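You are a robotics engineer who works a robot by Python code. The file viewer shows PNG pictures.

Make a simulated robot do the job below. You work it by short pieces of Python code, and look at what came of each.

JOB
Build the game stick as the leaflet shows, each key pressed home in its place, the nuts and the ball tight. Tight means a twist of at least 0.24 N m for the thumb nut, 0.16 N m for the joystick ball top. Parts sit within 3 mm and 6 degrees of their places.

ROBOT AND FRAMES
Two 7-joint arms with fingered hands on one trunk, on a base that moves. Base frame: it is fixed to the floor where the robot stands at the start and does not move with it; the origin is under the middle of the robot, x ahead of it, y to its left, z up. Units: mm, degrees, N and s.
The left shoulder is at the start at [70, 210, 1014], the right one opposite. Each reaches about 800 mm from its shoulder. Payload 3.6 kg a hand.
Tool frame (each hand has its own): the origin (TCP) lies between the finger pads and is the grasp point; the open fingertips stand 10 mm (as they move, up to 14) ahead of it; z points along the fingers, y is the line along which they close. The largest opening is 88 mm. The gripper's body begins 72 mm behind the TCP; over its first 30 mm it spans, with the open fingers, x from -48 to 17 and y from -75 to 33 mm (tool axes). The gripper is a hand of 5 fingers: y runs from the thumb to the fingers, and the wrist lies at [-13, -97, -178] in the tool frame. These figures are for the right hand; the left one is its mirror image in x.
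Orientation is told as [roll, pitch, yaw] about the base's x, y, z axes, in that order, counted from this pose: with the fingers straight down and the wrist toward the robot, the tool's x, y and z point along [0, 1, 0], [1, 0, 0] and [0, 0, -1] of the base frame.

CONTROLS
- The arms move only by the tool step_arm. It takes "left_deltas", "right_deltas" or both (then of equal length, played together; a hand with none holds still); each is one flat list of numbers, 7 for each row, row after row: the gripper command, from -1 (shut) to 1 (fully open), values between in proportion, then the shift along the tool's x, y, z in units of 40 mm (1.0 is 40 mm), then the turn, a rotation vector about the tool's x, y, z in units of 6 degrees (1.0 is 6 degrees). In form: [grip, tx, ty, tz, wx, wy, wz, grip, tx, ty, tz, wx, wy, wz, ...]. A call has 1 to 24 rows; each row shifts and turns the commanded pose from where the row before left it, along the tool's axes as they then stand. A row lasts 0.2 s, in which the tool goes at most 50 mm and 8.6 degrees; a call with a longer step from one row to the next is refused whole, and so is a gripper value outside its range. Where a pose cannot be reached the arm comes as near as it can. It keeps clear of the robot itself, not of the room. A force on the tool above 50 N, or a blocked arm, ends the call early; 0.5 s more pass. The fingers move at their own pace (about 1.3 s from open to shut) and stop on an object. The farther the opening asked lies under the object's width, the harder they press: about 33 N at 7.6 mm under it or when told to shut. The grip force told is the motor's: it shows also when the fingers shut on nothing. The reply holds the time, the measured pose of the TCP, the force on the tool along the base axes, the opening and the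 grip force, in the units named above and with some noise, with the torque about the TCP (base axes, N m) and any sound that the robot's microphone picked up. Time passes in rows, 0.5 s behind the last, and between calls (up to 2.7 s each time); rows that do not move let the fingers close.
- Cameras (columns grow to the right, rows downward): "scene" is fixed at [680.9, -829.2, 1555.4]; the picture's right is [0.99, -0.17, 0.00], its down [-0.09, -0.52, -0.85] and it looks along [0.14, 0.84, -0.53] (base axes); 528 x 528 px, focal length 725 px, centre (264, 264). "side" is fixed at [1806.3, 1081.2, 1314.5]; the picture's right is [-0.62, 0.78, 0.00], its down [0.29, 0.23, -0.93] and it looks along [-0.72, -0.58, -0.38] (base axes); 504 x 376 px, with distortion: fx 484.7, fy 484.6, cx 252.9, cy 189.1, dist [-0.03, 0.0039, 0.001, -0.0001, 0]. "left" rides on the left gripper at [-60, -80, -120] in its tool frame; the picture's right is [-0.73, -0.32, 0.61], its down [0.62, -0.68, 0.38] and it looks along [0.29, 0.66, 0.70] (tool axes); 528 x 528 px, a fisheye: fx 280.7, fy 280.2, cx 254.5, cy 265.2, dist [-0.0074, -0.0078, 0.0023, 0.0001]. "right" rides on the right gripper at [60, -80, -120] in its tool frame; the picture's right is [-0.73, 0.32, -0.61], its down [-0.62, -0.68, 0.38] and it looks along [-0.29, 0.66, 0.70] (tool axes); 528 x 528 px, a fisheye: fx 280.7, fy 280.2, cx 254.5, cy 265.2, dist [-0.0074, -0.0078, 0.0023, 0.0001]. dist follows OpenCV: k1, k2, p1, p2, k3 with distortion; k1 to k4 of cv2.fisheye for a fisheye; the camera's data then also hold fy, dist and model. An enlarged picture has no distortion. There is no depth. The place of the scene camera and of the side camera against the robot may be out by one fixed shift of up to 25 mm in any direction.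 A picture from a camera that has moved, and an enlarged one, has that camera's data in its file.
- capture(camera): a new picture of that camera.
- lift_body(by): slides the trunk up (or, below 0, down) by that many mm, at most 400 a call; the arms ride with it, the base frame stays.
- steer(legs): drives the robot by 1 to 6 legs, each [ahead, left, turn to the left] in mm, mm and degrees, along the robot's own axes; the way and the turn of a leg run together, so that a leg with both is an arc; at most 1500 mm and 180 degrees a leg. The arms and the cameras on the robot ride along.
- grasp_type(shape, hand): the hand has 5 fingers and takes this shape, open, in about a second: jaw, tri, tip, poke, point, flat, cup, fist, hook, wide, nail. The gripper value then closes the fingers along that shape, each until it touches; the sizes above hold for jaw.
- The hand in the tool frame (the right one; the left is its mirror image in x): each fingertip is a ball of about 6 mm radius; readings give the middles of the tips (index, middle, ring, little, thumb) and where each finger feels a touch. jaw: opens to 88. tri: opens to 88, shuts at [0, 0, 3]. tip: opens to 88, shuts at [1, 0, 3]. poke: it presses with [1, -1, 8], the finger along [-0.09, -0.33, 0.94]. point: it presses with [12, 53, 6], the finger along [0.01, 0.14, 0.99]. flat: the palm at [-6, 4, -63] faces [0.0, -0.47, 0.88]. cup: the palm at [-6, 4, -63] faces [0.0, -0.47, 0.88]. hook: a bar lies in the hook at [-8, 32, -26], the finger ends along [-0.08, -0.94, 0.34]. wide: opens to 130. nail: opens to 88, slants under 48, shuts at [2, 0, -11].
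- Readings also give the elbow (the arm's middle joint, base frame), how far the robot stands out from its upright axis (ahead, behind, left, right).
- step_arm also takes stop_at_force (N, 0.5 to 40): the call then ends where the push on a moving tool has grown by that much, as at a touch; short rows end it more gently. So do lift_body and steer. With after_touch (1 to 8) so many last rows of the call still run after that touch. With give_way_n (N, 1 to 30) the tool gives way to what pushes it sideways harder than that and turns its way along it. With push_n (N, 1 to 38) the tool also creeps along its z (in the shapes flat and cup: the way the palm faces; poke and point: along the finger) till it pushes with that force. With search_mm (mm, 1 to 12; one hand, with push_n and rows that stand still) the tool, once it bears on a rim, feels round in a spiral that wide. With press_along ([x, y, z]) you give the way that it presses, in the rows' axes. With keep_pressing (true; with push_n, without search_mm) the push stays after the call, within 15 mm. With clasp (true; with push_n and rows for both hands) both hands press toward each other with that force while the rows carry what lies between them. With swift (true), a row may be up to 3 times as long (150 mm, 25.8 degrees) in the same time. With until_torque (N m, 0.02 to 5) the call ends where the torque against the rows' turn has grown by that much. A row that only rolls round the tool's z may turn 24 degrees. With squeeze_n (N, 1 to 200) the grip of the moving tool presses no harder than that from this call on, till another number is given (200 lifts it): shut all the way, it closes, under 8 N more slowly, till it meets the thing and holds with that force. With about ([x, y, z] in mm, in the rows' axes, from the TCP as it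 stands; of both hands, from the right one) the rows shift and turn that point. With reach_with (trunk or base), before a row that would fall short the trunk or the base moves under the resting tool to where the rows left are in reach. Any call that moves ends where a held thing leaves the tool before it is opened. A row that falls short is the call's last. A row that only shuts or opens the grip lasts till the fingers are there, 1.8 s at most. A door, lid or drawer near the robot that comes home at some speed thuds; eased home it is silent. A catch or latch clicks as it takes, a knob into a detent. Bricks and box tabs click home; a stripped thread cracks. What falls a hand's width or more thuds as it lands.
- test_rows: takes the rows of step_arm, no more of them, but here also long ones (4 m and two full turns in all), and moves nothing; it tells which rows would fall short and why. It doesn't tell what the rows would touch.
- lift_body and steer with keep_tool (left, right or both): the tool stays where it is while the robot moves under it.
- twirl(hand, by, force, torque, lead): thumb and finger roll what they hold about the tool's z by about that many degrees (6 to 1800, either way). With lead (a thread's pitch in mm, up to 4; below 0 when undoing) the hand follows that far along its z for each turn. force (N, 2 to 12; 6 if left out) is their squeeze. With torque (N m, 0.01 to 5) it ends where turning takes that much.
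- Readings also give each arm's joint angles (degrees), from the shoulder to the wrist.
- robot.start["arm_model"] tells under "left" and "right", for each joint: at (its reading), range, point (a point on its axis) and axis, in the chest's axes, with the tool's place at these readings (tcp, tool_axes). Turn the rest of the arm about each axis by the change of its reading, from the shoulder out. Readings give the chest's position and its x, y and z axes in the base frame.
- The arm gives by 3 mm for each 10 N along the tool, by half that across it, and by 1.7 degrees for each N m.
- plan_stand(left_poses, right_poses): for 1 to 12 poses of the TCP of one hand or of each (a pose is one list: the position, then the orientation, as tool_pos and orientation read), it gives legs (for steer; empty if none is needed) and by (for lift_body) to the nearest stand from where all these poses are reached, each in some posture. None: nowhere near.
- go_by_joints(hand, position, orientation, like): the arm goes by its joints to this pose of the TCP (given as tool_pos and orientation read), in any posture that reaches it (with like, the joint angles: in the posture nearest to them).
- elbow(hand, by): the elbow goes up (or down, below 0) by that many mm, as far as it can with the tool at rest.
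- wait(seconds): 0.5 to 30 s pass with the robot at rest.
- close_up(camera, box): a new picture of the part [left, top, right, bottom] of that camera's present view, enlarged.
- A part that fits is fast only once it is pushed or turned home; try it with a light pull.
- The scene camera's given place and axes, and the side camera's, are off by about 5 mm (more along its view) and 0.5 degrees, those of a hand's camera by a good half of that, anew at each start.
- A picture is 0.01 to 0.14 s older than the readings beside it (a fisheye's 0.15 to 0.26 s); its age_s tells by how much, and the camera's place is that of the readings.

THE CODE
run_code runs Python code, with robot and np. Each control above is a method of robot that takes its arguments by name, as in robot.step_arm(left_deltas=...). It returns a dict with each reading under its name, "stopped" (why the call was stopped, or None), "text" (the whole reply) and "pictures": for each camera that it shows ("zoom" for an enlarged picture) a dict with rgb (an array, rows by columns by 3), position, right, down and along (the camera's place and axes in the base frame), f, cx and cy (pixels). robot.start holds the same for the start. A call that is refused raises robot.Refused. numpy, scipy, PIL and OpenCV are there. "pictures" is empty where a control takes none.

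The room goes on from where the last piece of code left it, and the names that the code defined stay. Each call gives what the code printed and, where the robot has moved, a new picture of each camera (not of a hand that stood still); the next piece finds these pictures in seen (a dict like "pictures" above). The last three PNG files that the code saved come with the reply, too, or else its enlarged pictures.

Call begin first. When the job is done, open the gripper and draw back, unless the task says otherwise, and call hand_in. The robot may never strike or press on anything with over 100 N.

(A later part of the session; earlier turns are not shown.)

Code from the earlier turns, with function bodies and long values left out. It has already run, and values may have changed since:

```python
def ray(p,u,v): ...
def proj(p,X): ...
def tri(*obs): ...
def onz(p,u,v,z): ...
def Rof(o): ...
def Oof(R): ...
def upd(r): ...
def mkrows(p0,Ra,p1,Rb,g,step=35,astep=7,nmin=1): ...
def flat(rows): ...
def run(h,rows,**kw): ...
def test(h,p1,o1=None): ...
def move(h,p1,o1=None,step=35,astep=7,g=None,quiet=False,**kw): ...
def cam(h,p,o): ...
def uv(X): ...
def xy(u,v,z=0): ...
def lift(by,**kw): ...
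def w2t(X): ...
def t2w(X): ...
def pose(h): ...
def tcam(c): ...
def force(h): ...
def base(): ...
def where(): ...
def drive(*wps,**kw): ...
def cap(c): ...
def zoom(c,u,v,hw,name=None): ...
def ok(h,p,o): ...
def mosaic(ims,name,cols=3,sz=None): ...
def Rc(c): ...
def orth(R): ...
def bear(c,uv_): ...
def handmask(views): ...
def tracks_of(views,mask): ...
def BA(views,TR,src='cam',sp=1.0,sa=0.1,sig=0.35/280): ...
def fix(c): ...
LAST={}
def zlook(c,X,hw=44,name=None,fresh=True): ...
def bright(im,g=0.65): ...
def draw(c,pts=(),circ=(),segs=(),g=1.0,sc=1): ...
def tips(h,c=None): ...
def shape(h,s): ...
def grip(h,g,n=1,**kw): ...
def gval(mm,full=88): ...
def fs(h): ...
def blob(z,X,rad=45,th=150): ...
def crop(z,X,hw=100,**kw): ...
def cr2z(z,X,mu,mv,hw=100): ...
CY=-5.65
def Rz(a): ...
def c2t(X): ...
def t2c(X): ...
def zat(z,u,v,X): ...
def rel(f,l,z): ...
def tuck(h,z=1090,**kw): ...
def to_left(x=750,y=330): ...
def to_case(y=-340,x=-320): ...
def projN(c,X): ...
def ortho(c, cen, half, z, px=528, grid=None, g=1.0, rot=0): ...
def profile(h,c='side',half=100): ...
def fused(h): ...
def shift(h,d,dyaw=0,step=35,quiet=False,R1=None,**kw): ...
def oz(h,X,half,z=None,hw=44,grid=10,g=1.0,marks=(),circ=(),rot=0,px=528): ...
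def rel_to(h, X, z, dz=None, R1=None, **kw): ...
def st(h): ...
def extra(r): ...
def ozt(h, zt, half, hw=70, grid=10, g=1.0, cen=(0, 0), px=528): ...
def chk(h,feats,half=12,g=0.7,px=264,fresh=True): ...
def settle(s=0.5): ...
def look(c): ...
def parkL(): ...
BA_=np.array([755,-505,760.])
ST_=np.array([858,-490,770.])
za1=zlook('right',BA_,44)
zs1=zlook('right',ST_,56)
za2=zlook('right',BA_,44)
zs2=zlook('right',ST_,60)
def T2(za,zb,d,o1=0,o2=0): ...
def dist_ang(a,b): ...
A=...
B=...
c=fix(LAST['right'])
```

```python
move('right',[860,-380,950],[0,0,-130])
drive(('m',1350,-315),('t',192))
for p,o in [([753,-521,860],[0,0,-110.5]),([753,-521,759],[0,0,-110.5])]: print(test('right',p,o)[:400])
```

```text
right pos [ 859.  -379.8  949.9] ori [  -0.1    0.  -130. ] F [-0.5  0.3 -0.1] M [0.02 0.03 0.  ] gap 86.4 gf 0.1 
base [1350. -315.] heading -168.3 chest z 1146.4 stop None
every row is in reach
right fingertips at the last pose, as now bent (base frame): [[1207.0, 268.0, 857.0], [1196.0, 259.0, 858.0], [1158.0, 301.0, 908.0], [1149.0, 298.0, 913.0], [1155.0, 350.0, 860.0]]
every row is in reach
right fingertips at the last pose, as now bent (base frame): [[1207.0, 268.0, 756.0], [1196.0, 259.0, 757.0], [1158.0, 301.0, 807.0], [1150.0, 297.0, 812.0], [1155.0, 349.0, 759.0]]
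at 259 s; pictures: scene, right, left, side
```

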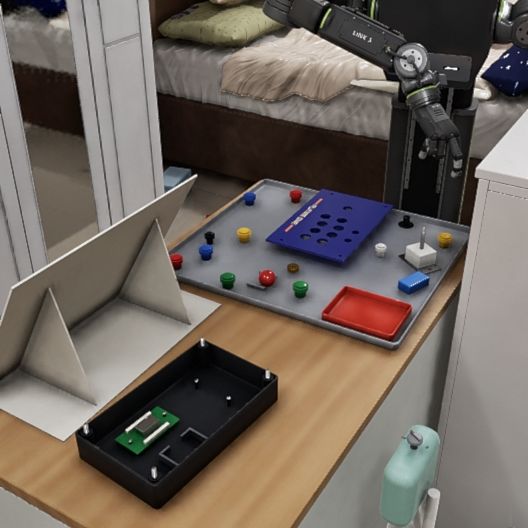

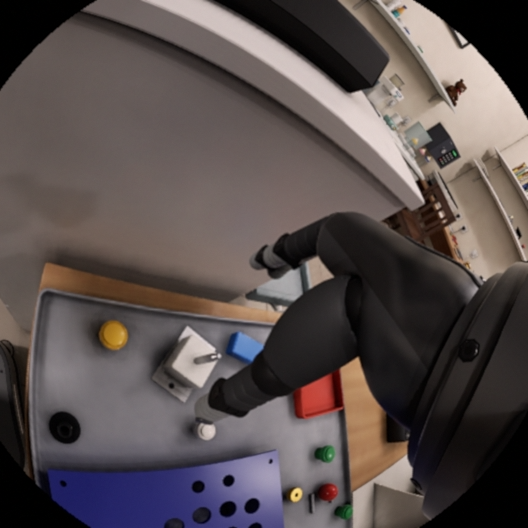

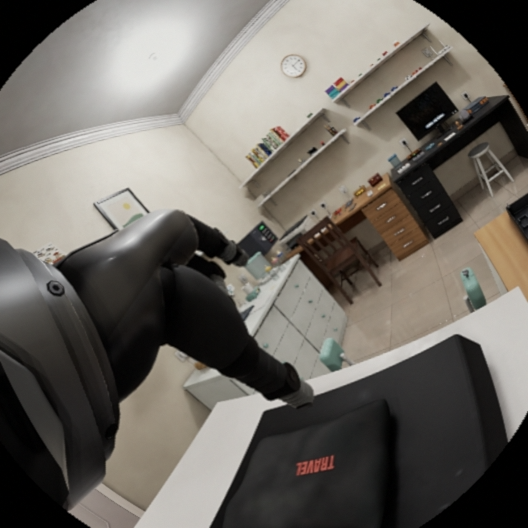

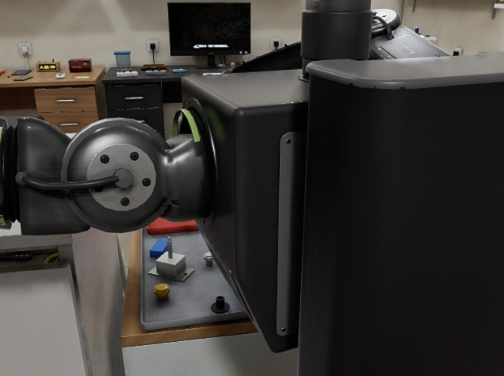

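```python
BA_=np.array([752.8,-521.3,765.5])
move('right',[753,-510,900],[0,0,-110.5],g=gval(41))
move('right',[753,-521,795],[0,0,-110.5],step=20)
settle();fs('right')
z,im=oz('right',BA_,45,hw=70,rot=-110.5,marks=[BA_]);print(z['tool'][0],Oof(z['tool'][1]))
mosaic([z,im],'a.png',2)
```

```text
right pos [ 753.9 -511.2  902.4] ori [   0.     0.  -110.7] F [-0.8 -0.4  1. ] M [-0.01 -0.02  0.02] gap 39.5 gf 0.0 
right pos [ 750.9 -521.5  794.1] ori [  -0.1    0.  -110.3] F [-0.9  0.3 -0.2] M [ 0.02 -0.01  0.  ] gap 40.8 gf 0.1 
tri gap 40.8 gf 0.1 [[7.5, 26.3, 3.0], [-7.3, 26.2, 2.9], [-20.8, -6.6, -46.2], [-30.4, -6.9, -51.0], [-0.6, -27.0, 2.0]]
[ 751.11 -521.7   793.66] [  -0.07    0.01 -110.3 ]
at 264 s; pictures: scene, right, side, a.png
```

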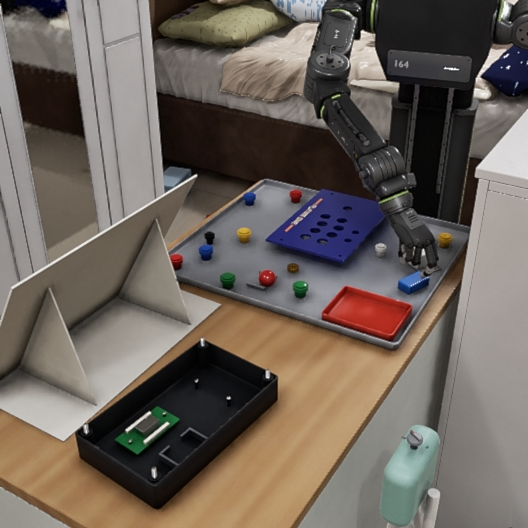

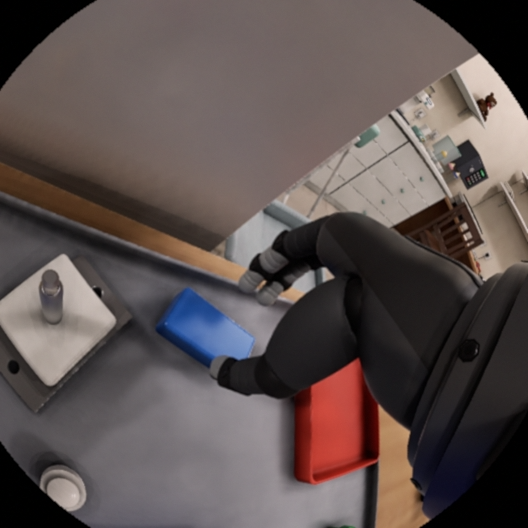

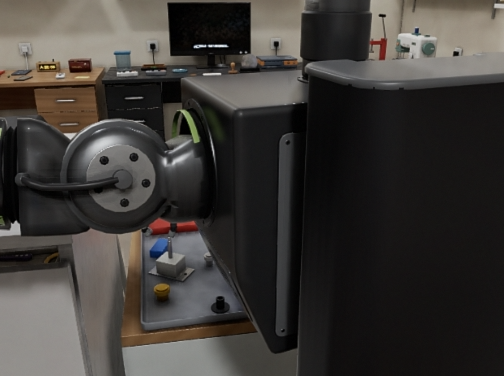

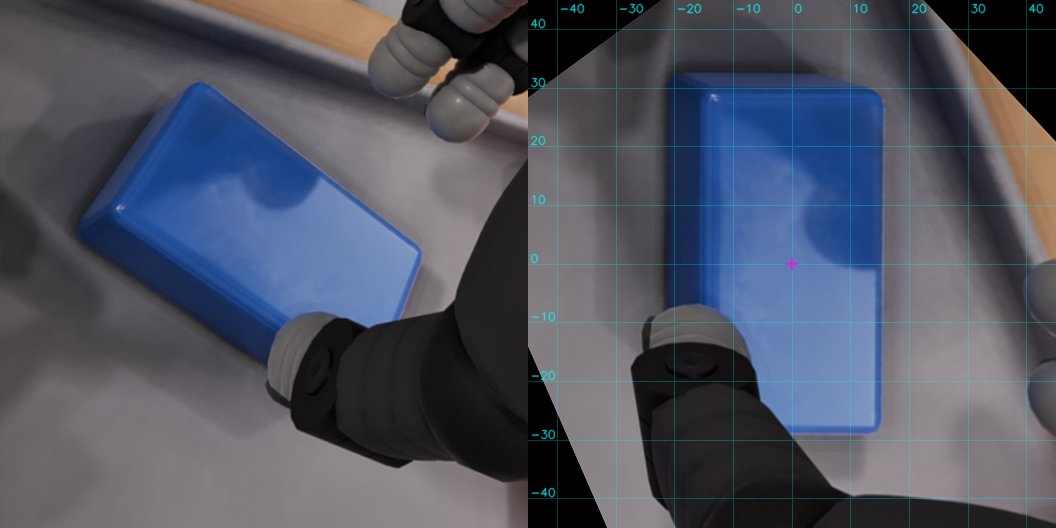

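```python
tgt=BA_+Rz(-110.5)@[-0.3,0.5,0];tgt[2]=776
rel_to('right',tgt,z,R1=[0,0,-111],step=10)
r=shift('right',[0,0,-18],step=3,stop_at_force=3)
r=grip('right',-1,squeeze_n=12);settle();fs('right');extra(r)
r=shift('right',[0,0,40],step=10);extra(r)
z,im=ozt('right',-8,45);fs('right')
mosaic([z,im],'a.png',2)
```

```text
right pos [ 754.  -520.9  775.1] ori [  -0.1    0.1 -110.9] F [-0.5  0.5 -0.9] M [-0.07 -0.05  0.  ] gap 40.8 gf 0.0 
right pos [ 752.8 -520.5  758.4] ori [  -0.1    0.1 -110.9] F [0.3 0.4 0.2] M [0.02 0.01 0.  ] gap 40.8 gf 0.0 
tri gap 27.4 gf 12.5 [[7.3, 18.9, 3.4], [-7.0, 19.2, 2.4], [-20.8, -6.3, -52.7], [-29.5, -6.7, -56.7], [-0.1, -20.6, 1.7]]
['left_mean force: [-0.05, 0.16, 0.11]', 'right_mean force: [-0.02, -0.14, 0.18]', 'right_touch: [[7.1, 15.7, 2.5], [-7.0, 16.4, 2.8], -, -, [-0.1, -15.9, 2.3]]']
right pos [ 752.  -520.7  799.6] ori [  -0.2    0.1 -110.9] F [ 0.2 -0.2 -0.7] M [ 0.02  0.03 -0.01] gap 27.4 gf 12.3 
['right_touch: [[7.0, 15.5, 3.6], [-7.8, 15.8, 2.5], -, -, [-0.1, -16.8, 2.0]]']
tri gap 27.4 gf 12.0 [[7.3, 18.9, 3.4], [-7.0, 19.2, 2.4], [-20.9, -5.3, -53.8], [-31.0, -6.0, -59.4], [-0.1, -20.6, 1.7]]
at 270 s; pictures: scene, right, side, a.png
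```

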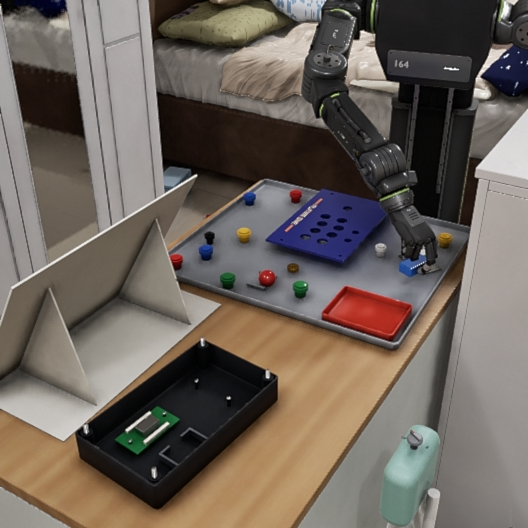

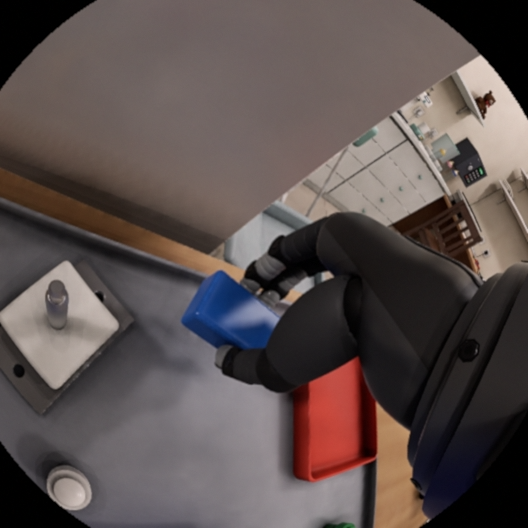

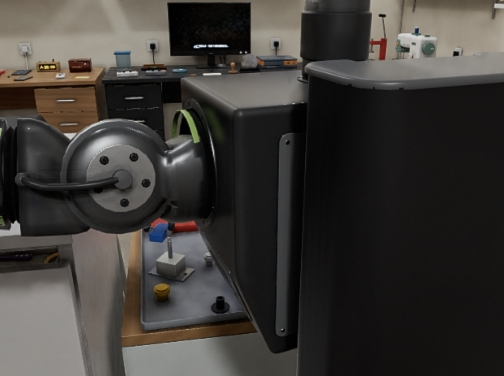

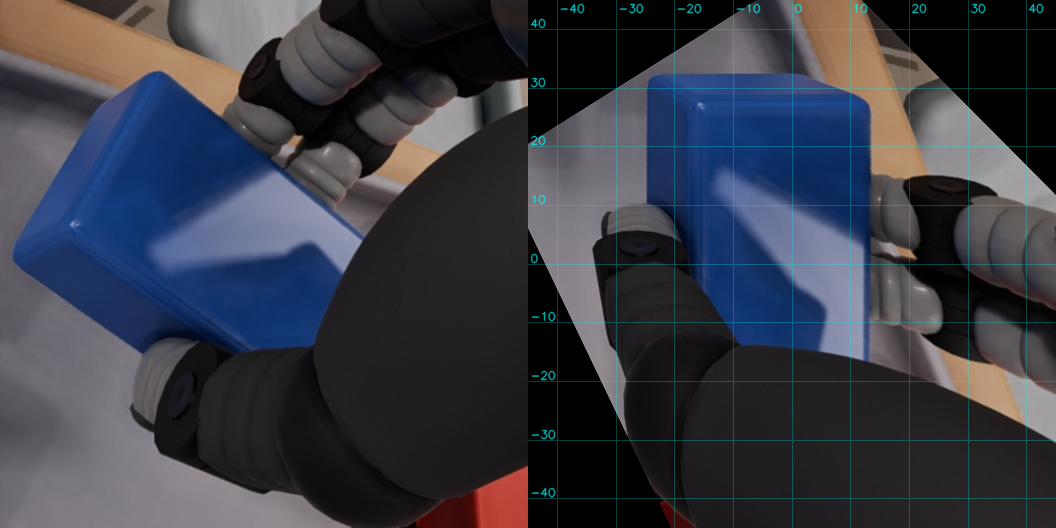

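```python
def far_to_case(y=-340,x=-320):
    drive(('m',1520,-290),('t',180),('m',1520,150),('t',-90),('m',1400,400))
    drive(('t',-90),('m',500,400));to_case(y,x)
def case_to_far():
    b,a=base();drive(('m',-460,b[1]),('t',-90),('m',-460,400),('m',500,400));drive(('t',-90),('m',1400,400),('m',1520,150),('t',180))
    drive(('t',180),('m',1520,-300),('t',192));drive(('t',192),('m',1350,-315))
move('right',[753,-500,900]);move('right',[860,-380,1000],[0,0,-140])
tuck('right')
far_to_case()
z,im=ozt('right',-8,45);fs('right')
mosaic([z,im],'a.png',2)
```

```text
right pos [ 753.  -495.8  899.6] ori [  -0.1    0.1 -110.9] F [-0.5 -0.2 -1.2] M [-0.01  0.01  0.  ] gap 27.4 gf 11.8 
right pos [ 861.5 -382.7 1000.1] ori [   0.    -0.1 -140.2] F [ 0.3  0.7 -0.8] M [0.   0.03 0.02] gap 27.4 gf 11.9 
right pos [ 877.3 -205.5 1088.4] ori [   0.2   -0.1 -168.3] F [ 0.7 -0.7 -0.5] M [0.03 0.01 0.01] gap 27.4 gf 11.7 
base [1397.  405.] heading -89.4 chest z 1144.3 stop None
base [504. 399.] heading -89.3 chest z 1144.3 stop None
base [-479. -343.] heading -2.6 chest z 1143.4 stop None
base [-320. -341.] heading -0.1 chest z 1144.4 stop None
tri gap 25.1 gf 12.4 [[7.2, 17.6, 2.7], [-6.7, 18.5, 3.1], [-20.7, -4.3, -54.5], [-30.7, -4.7, -60.1], [0.2, -19.7, 1.9]]
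at 308 s; pictures: scene, right, left, side, a.png
```

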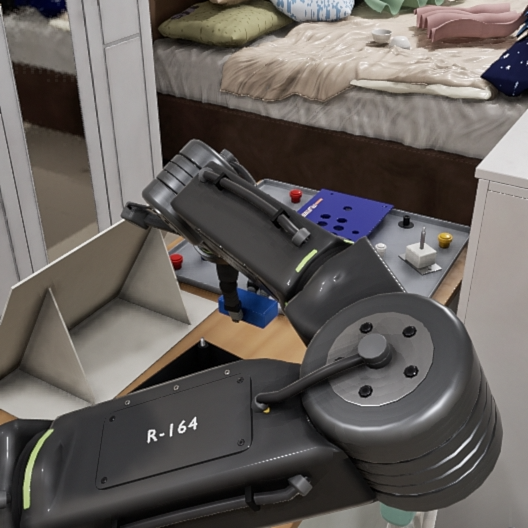

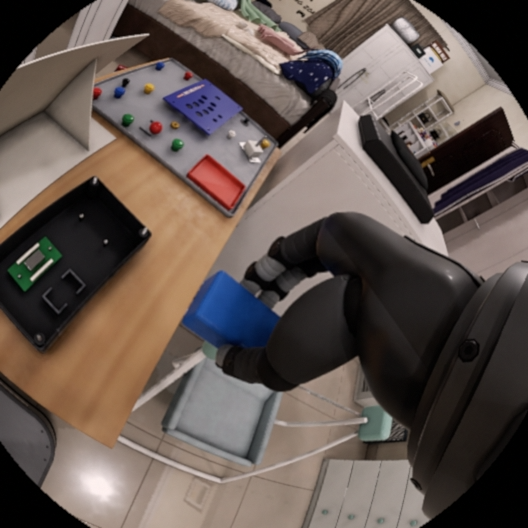

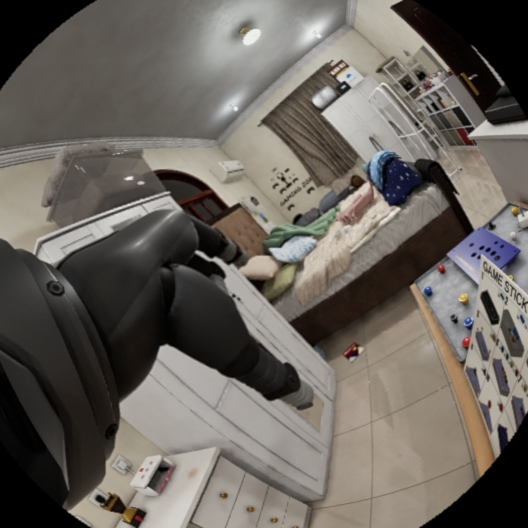

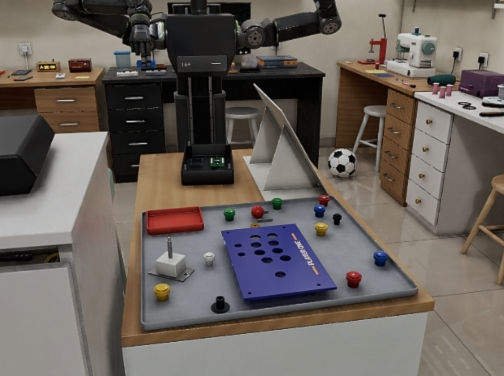

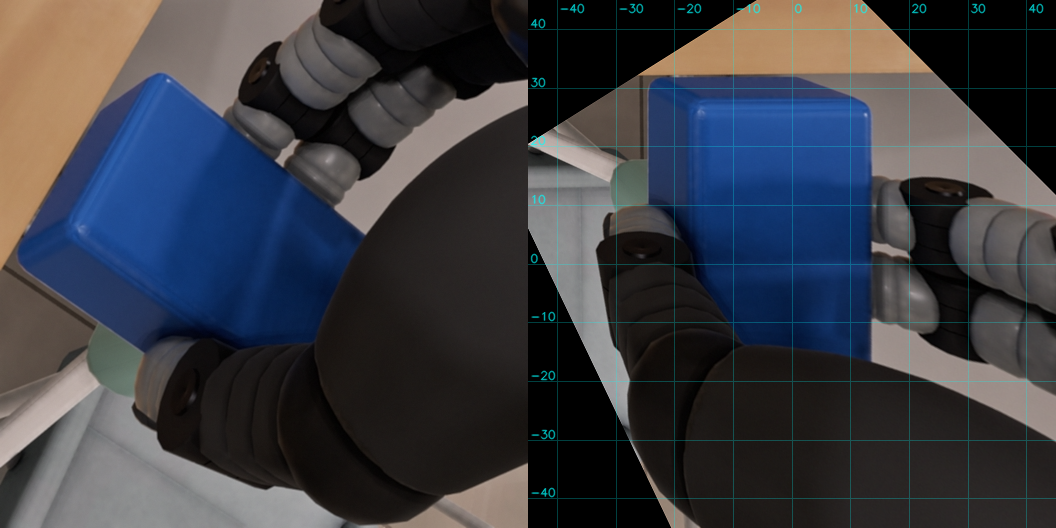

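```python
move('right',[220,-510,900],[0,0,84.35])
move('right',[220,-510,772],[0,0,84.35],step=25)
r=shift('right',[0,0,-25],step=3,stop_at_force=2.5);settle();st('right');pb=fused('right')[0]
grip('right',gval(42));shift('right',[0,0,45],step=12)
move('right',[220,-510,810],[0,0,CY],g=gval(72))
BA_=np.array([pb[0],pb[1],pb[2]+7.3])
z,im=oz('right',BA_,45,hw=70,rot=CY,marks=[BA_]);print(z['tool'][0],Oof(z['tool'][1]));fs('right')
mosaic([z,im],'a.png',2)
```

```text
right pos [ 221.2 -508.8  902.4] ori [-0.2 -0.1 84.2] F [ 0.7  0.1 -0.5] M [-0.01  0.    0.02] gap 25.1 gf 11.6 
right pos [ 220.  -509.1  771.9] ori [ 0.1 -0.1 84.4] F [-0.3  0.2 -0.6] M [-0.01  0.    0.01] gap 25.1 gf 12.0 
right pos [ 221.6 -510.4  753.9] ori [ 0.1 -0.1 84.4] F [ 0.9 -0.8 -0.7] M [ 0.03 -0.01 -0.03] gap 25.3 gf 11.8 STOP stopped in row 9 (right hand): the force on the tool changed by as much as was asked; the commanded pose now l
right pos [ 221.6 -510.5  753.9] ori [ 0.1 -0.1 84.4] F [0.  0.3 0.3] M [0.02 0.01 0.  ] gap 25.3 gf 11.9 STOP stopped in row 9 (right hand): the force on the tool changed by as much as was asked; the commanded pose now l
right pos [ 219.1 -509.4  798.6] ori [ 0.1 -0.1 84.4] F [ 0.6 -0.2 -0.5] M [-0.01  0.    0.  ] gap 41.5 gf 0.1 
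right pos [ 222.1 -510.3  810. ] ori [-0.1  0.2 -5.6] F [ 0.3 -0.  -0.5] M [-0.    0.04  0.03] gap 72.5 gf 0.1 
[ 222.39 -510.12  809.07] [-0.11  0.17 -5.45]
tri gap 72.5 gf 0.0 [[7.8, 42.4, 4.2], [-7.2, 42.2, 3.0], [-21.1, -6.9, -46.3], [-30.6, -6.6, -51.9], [0.1, -43.2, 3.0]]
at 323 s; pictures: scene, right, side, a.png
```

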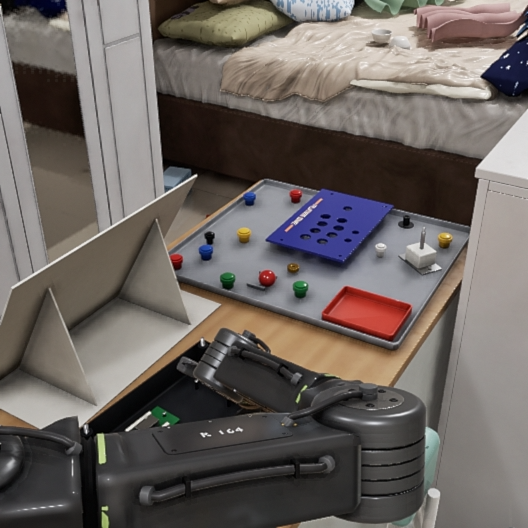

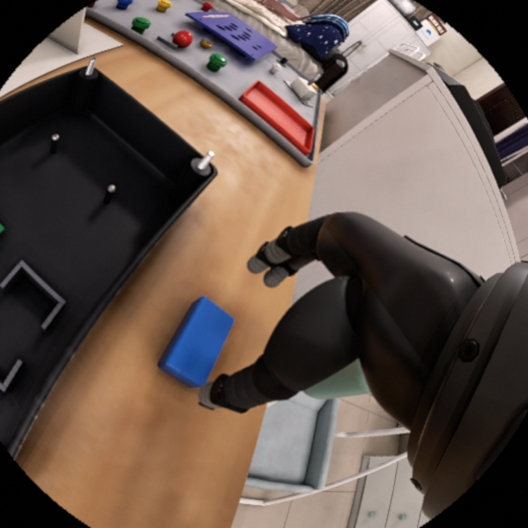

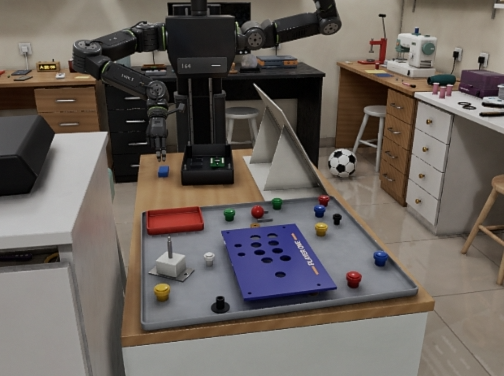

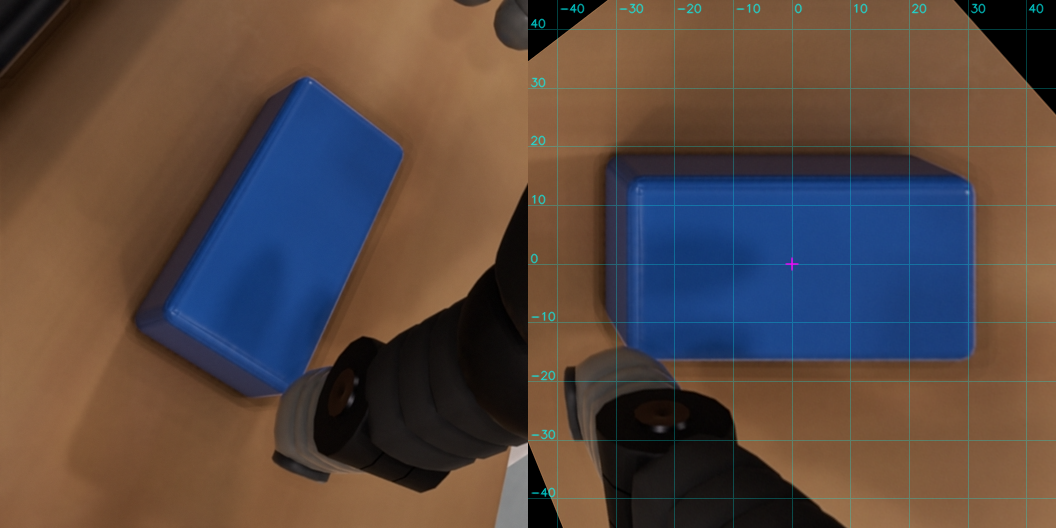

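```python
tgt=BA_+Rz(CY)@[1.5,-0.8,0];tgt[2]=772
rel_to('right',tgt,z,R1=[0,0,CY],step=12)
p,_=fused('right');r=shift('right',[0,0,758.8-p[2]],step=3,stop_at_force=3)
r=grip('right',-1,squeeze_n=10);settle();fs('right');extra(r)
r=shift('right',[0,0,70],step=12)
CP=c2t([-40.3,-40.3,757.3])
move('right',[CP[0],CP[1],830],[0,0,CY]);move('right',[CP[0],CP[1],800],[0,0,CY],step=15)
z,im=ozt('right',-2.5,45);fs('right')
z2,im2=oz('right',CP,45,hw=60,g=0.6,rot=CY,marks=[c2t([x,y,0]) for x in(-70.7,-9.9) for y in(-23.6,-57)])
print(z2['tool'][1].T@(CP-z2['tool'][0]))
mosaic([im,im2],'a.png',2)
```

```text
right pos [ 220.  -511.   770.8] ori [ 0.  -0.1 -5.8] F [0.4 0.1 0.3] M [0.04 0.02 0.01] gap 72.5 gf 0.0 
right pos [ 219.7 -511.4  760.8] ori [ 0.  -0.1 -5.8] F [0.1 0.5 0. ] M [ 0.02 -0.01  0.01] gap 72.5 gf 0.1 
tri gap 55.3 gf 10.4 [[6.4, 34.8, 3.3], [-6.8, 35.0, 3.0], [-21.5, -5.7, -52.9], [-31.3, -4.7, -57.5], [-0.5, -34.1, 2.5]]
['left_mean force: [0.1, 0.0, 0.12]', 'right_mean force: [-0.17, 0.09, -0.05]', 'right_touch: [[7.4, 29.9, 3.2], [-6.7, 30.3, 3.3], -, -, [0.0, -30.4, 2.7]]']
right pos [ 220.4 -512.3  830.7] ori [-0.   0.1 -5.7] F [-0.3 -0.3 -1. ] M [ 0.01 -0.02 -0.01] gap 55.3 gf 10.1 
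right pos [ 163.4 -397.2  827.5] ori [-0.1 -0.1 -5.8] F [ 0.6  0.1 -0.9] M [0.   0.01 0.01] gap 55.3 gf 9.9 
right pos [ 164.8 -397.8  801.4] ori [ 0.   0.  -5.8] F [-0.1  0.1 -0.9] M [ 0.03  0.01 -0.01] gap 55.3 gf 9.7 
tri gap 55.3 gf 9.6 [[6.4, 34.8, 3.3], [-6.8, 35.0, 3.0], [-21.0, -5.5, -55.3], [-30.4, -4.8, -58.4], [0.5, -34.1, 2.9]]
[-1.72 -0.17 43.46]
at 333 s; pictures: scene, right, side, a.png
```

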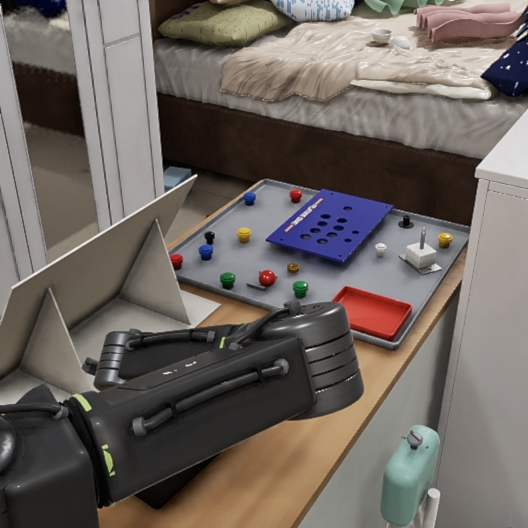

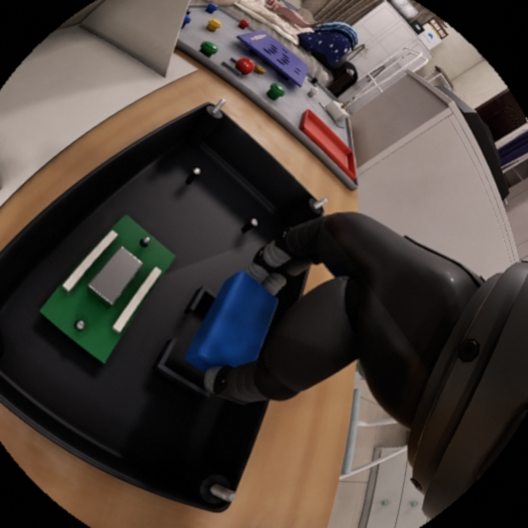

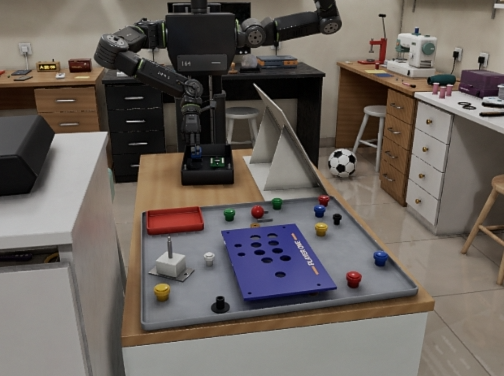

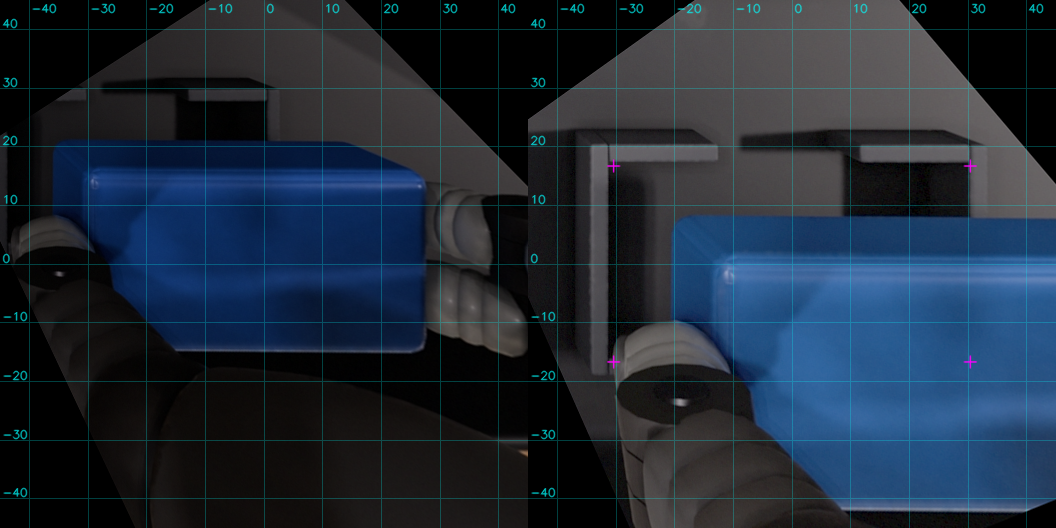

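```python
R=z2['tool'][1];shift('right',R@[-0.1,-0.6,21],step=8)
z,im=ozt('right',20.5,45,g=0.6)
z2,im2=oz('right',CP,45,hw=60,g=0.6,rot=CY,marks=[c2t([x,y,0]) for x in(-70.7,-9.9) for y in(-23.6,-57)])
print(z2['tool'][1].T@(CP-z2['tool'][0]),Oof(z2['tool'][1]))
mosaic([im,im2],'a.png',2)
```

```text
right pos [ 163. -400.  780.] ori [ 0.   0.  -5.8] F [ 1.3  1.4 -1.2] M [0.01 0.01 0.01] gap 55.3 gf 9.9 
[ 0.52  0.82 22.65] [-0.02  0.01 -5.7 ]
at 335 s; pictures: scene, right, side, a.png
```

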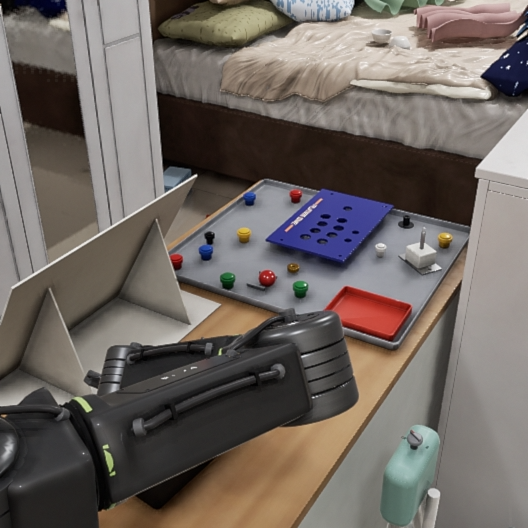

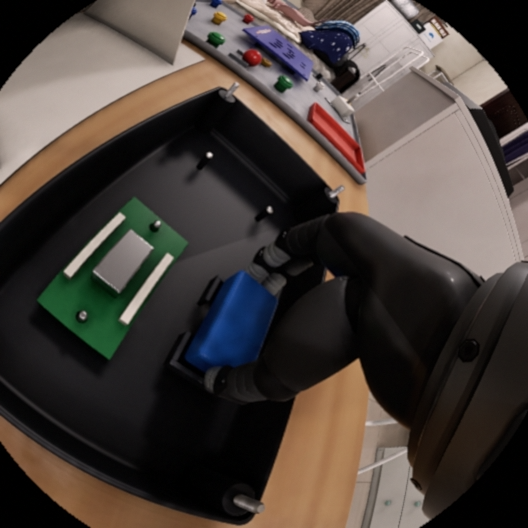

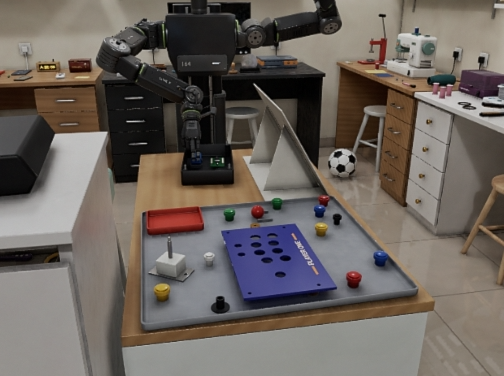

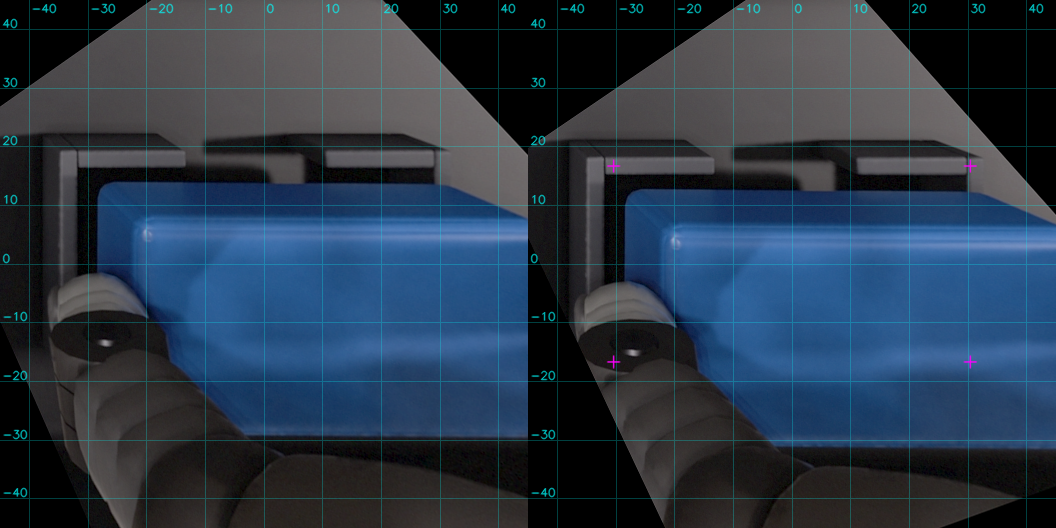

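```python
shift('right',R@[0,-0.4,0],quiet=True)
r=shift('right',[0,0,-18],step=1.5,stop_at_force=2.5);extra(r)
z2,im2=oz('right',CP,45,hw=60,g=0.6,rot=CY);print(z2['tool'][0]);fs('right')
mosaic([bright(z2['rgb'],.6),im2],'a.png',2)
```

```text
right pos [ 163.7 -397.7  767.1] ori [ 0.   0.  -5.6] F [-0.4  0.2 -0.9] M [-0.01  0.    0.  ] gap 55.1 gf 10.5 STOP stopped in row 11 (right hand): the force on the tool changed by as much as was asked; the commanded pose now 
['right_touch: [[8.3, 31.1, 2.9], [-7.0, 30.3, 4.1], -, -, [0.0, -30.0, 3.2]]', "stopped in row 11 (right hand): the force on the tool changed by as much as was asked; the commanded pose now lies on the row's line, as far along as the tool got"]
[ 164.5  -398.25  766.65]
tri gap 55.1 gf 9.9 [[8.6, 33.5, 3.0], [-7.2, 33.8, 4.3], [-21.4, -4.0, -55.1], [-30.4, -4.8, -58.4], [0.5, -33.7, 3.4]]
at 338 s; pictures: scene, right, side, a.png
```

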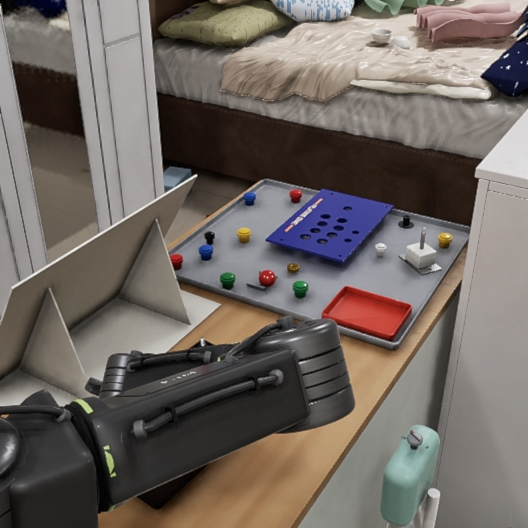

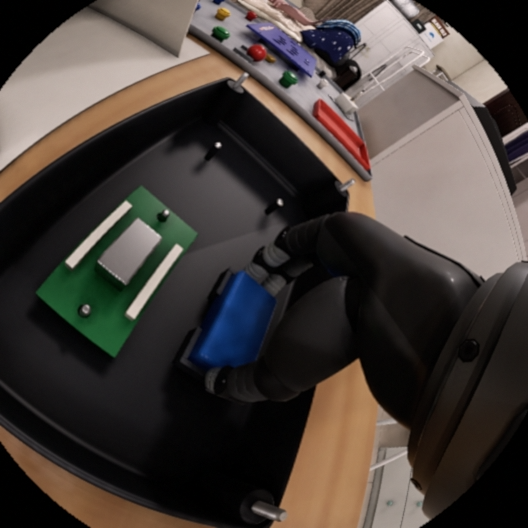

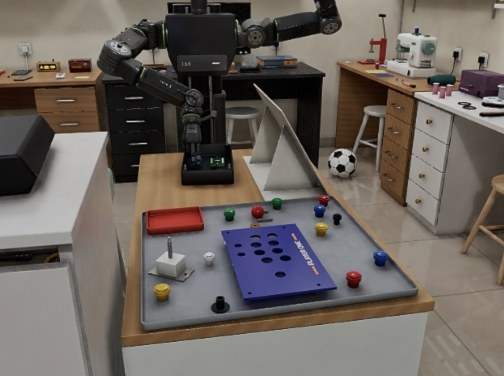

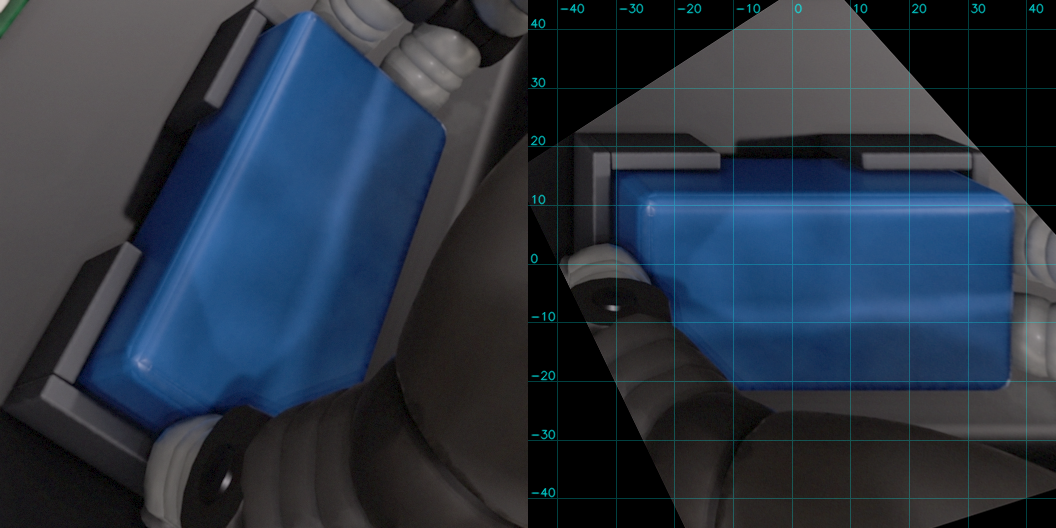

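```python
shift('right',[0,0,0.8],quiet=True)
r=grip('right',gval(68));extra(r)
shift('right',[0,0,40],step=10)
move('right',[180,-400,860],[0,0,5])
z2,im2=oz('right',c2t([-40.3,-40.3,765.5]),45,hw=60,g=0.7,rot=CY,marks=[c2t([-40.3+x,-40.3+y,0]) for x in(-29.6,29.6) for y in(-15.6,15.6)])
mosaic([bright(z2['rgb'],.7),im2],'a.png',2)
```

```text
['left_mean force: [-0.01, -0.11, 0.08]', 'right_mean force: [0.05, -0.13, -0.24]']
right pos [ 164.6 -399.2  808.5] ori [ 0.1 -0.1 -5.8] F [0.8 0.3 0.2] M [0.   0.03 0.04] gap 67.7 gf 0.1 
right pos [ 180.  -400.2  861.1] ori [-0.1  0.1  5.1] F [ 0.7  0.4 -0.5] M [-0.02 -0.01  0.02] gap 67.7 gf 0.1
at 343 s; pictures: scene, right, side, a.png
```

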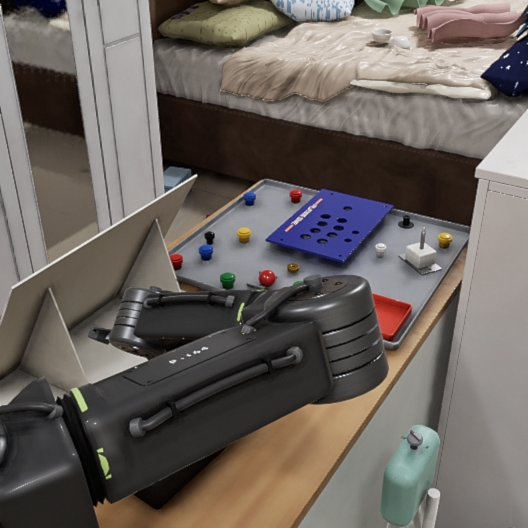

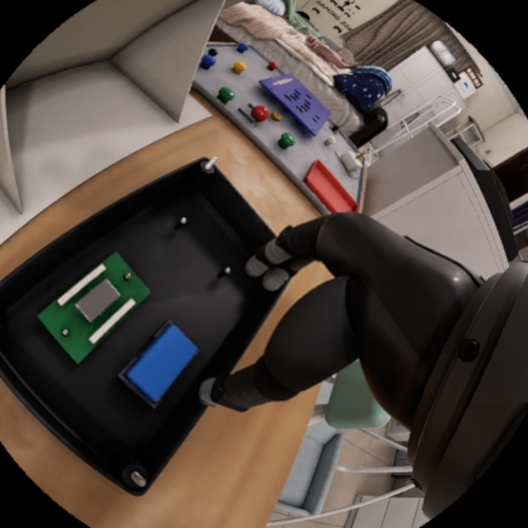

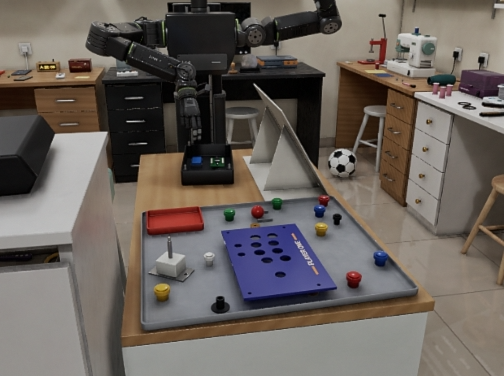

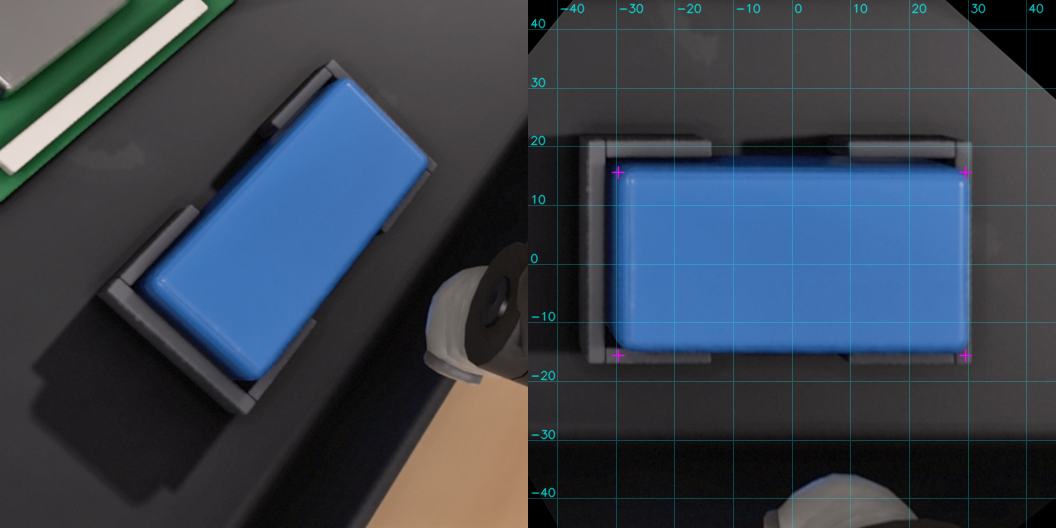

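```python
SP=c2t([75.5,4.75,745.5]);print(SP,test('right',[SP[0],SP[1],779],[0,0,84.35])[:200])
tuck('right');case_to_far()
ST_=np.array([845.2,-499.3,784.5])
move('right',[860,-380,1000],[0,0,-140]);move('right',[845,-499,900],[0,0,-123],g=gval(62))
move('right',[845.2,-499.3,850],[0,0,-123])
z,im=oz('right',ST_,45,hw=70,rot=-123,marks=[ST_]);print(z['tool'][0],Oof(z['tool'][1]));fs('right')
mosaic([z,im],'a.png',2)
```

```text
[ 283.79 -365.3   745.5 ] every row is in reach
right fingertips at the last pose, as now bent (base frame): [[719.0, 80.0, 774.0], [729.0, 90.0, 774.0], [771.0, 66.0, 824.0], [778.0, 71.0, 829.0], [779.0, 26.0, 774.0]]
right pos [ 117.5 -540.5 1089.4] ori [ 0.1 -0.2  0. ] F [ 1.  -0.3 -0.5] M [ 0.01 -0.    0.02] gap 67.7 gf 0.0 
base [526. 375.] heading -91.5 chest z 1142.3 stop None
base [1509.  145.] heading 177.3 chest z 1144.3 stop None
base [1521. -293.] heading -168.7 chest z 1142.8 stop None
base [1347. -316.] heading -167.9 chest z 1143.9 stop None
right pos [ 858.4 -378.5  999.2] ori [  -0.3    0.2 -139.9] F [ 0.5 -0.3 -0.4] M [ 0.01 -0.02  0.01] gap 67.7 gf 0.0 
right pos [ 847.1 -500.6  900.6] ori [   0.1    0.  -122.9] F [-0.   0.6 -0.9] M [0.02 0.01 0.  ] gap 62.6 gf 0.1 
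right pos [ 844.2 -499.8  848.8] ori [   0.1    0.  -122.9] F [-0.  -0.1 -0.4] M [0.   0.04 0.  ] gap 63.1 gf 0.1 
[ 844.65 -500.42  848.99] [   0.11   -0.12 -122.96]
tri gap 63.1 gf 0.1 [[7.1, 36.7, 3.5], [-7.0, 37.2, 3.2], [-21.1, -6.1, -47.2], [-30.6, -6.8, -52.2], [-0.1, -38.2, 2.0]]
at 383 s; pictures: scene, right, left, side, a.png
```

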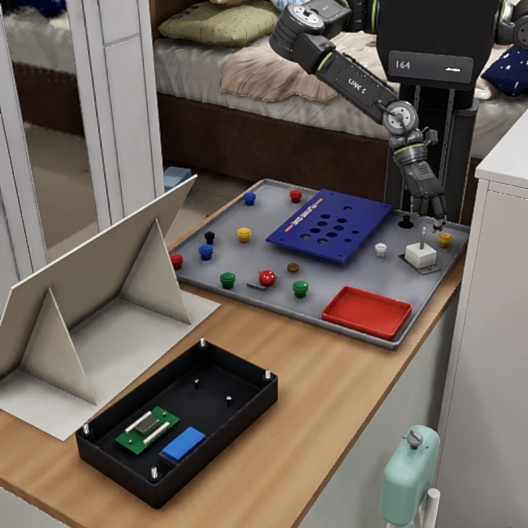

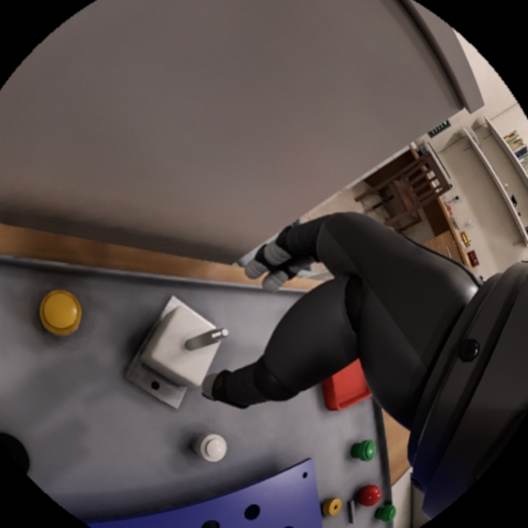

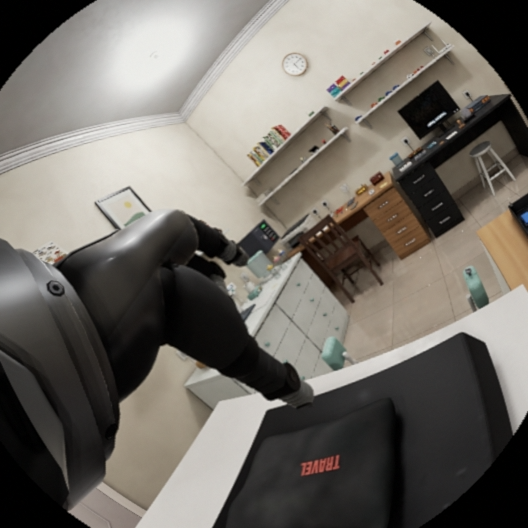

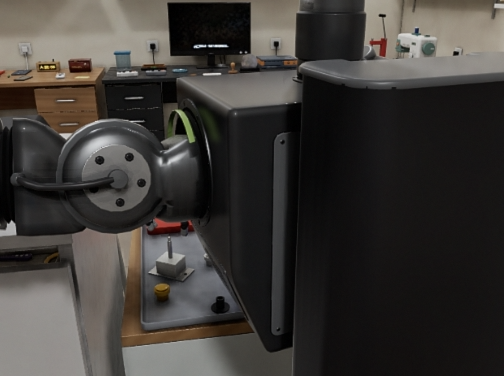

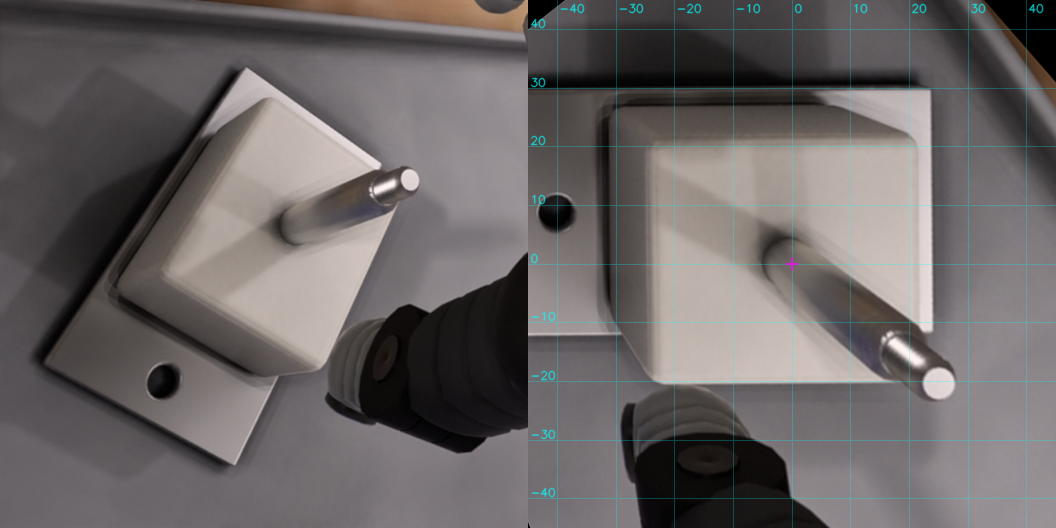

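```python
tgt=ST_+Rz(-123)@[-0.5,0,0];tgt[2]=835
rel_to('right',tgt,z,R1=[0,0,-123],step=10)
p,_=fused('right');r=shift('right',[0,0,778.5-p[2]],step=5,stop_at_force=3)
if not r['stopped']:
    r=grip('right',-1,squeeze_n=14);settle();fs('right');extra(r);print(fused('right')[0])
    r=shift('right',[0,0,40],step=10);extra(r)
z,im=ozt('right',29.5,50,hw=80);fs('right')
mosaic([z,im],'a.png',2)
```

```text
right pos [ 844.5 -499.1  836.3] ori [   0.    -0.1 -122.9] F [-0.1 -0.8  1.7] M [-0.02 -0.01  0.03] gap 63.1 gf 0.0 
right pos [ 843.9 -497.3  779.8] ori [   0.1    0.  -122.9] F [ 0.4 -0.5  0. ] M [-0.01 -0.01 -0.03] gap 63.1 gf 0.1 
tri gap 42.2 gf 13.8 [[6.9, 26.7, 3.3], [-6.8, 27.1, 2.9], [-21.2, -6.7, -51.7], [-29.9, -6.3, -56.7], [-0.5, -27.6, 3.0]]
['left_mean force: [0.13, -0.02, 0.21]', 'right_mean force: [0.04, -0.22, 0.12]', 'right_touch: [[6.6, 25.2, 3.2], [-7.2, 23.4, 3.2], -, -, [0.0, -24.6, 2.7]]']
[ 844.26 -498.74  778.8 ]
right pos [ 843.8 -497.9  818.6] ori [   0.    -0.1 -122.9] F [ 0.1 -1.5 -1.1] M [0.01 0.01 0.  ] gap 41.6 gf 14.4 
['right_touch: [[7.2, 22.4, 2.3], [-6.5, 23.2, 2.5], -, -, [0.0, -24.9, 2.6]]']
tri gap 41.6 gf 13.8 [[6.9, 26.7, 3.3], [-6.8, 27.1, 2.9], [-21.2, -4.1, -55.4], [-30.7, -4.8, -59.4], [-0.5, -27.6, 3.0]]
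at 391 s; pictures: scene, right, side, a.png
```

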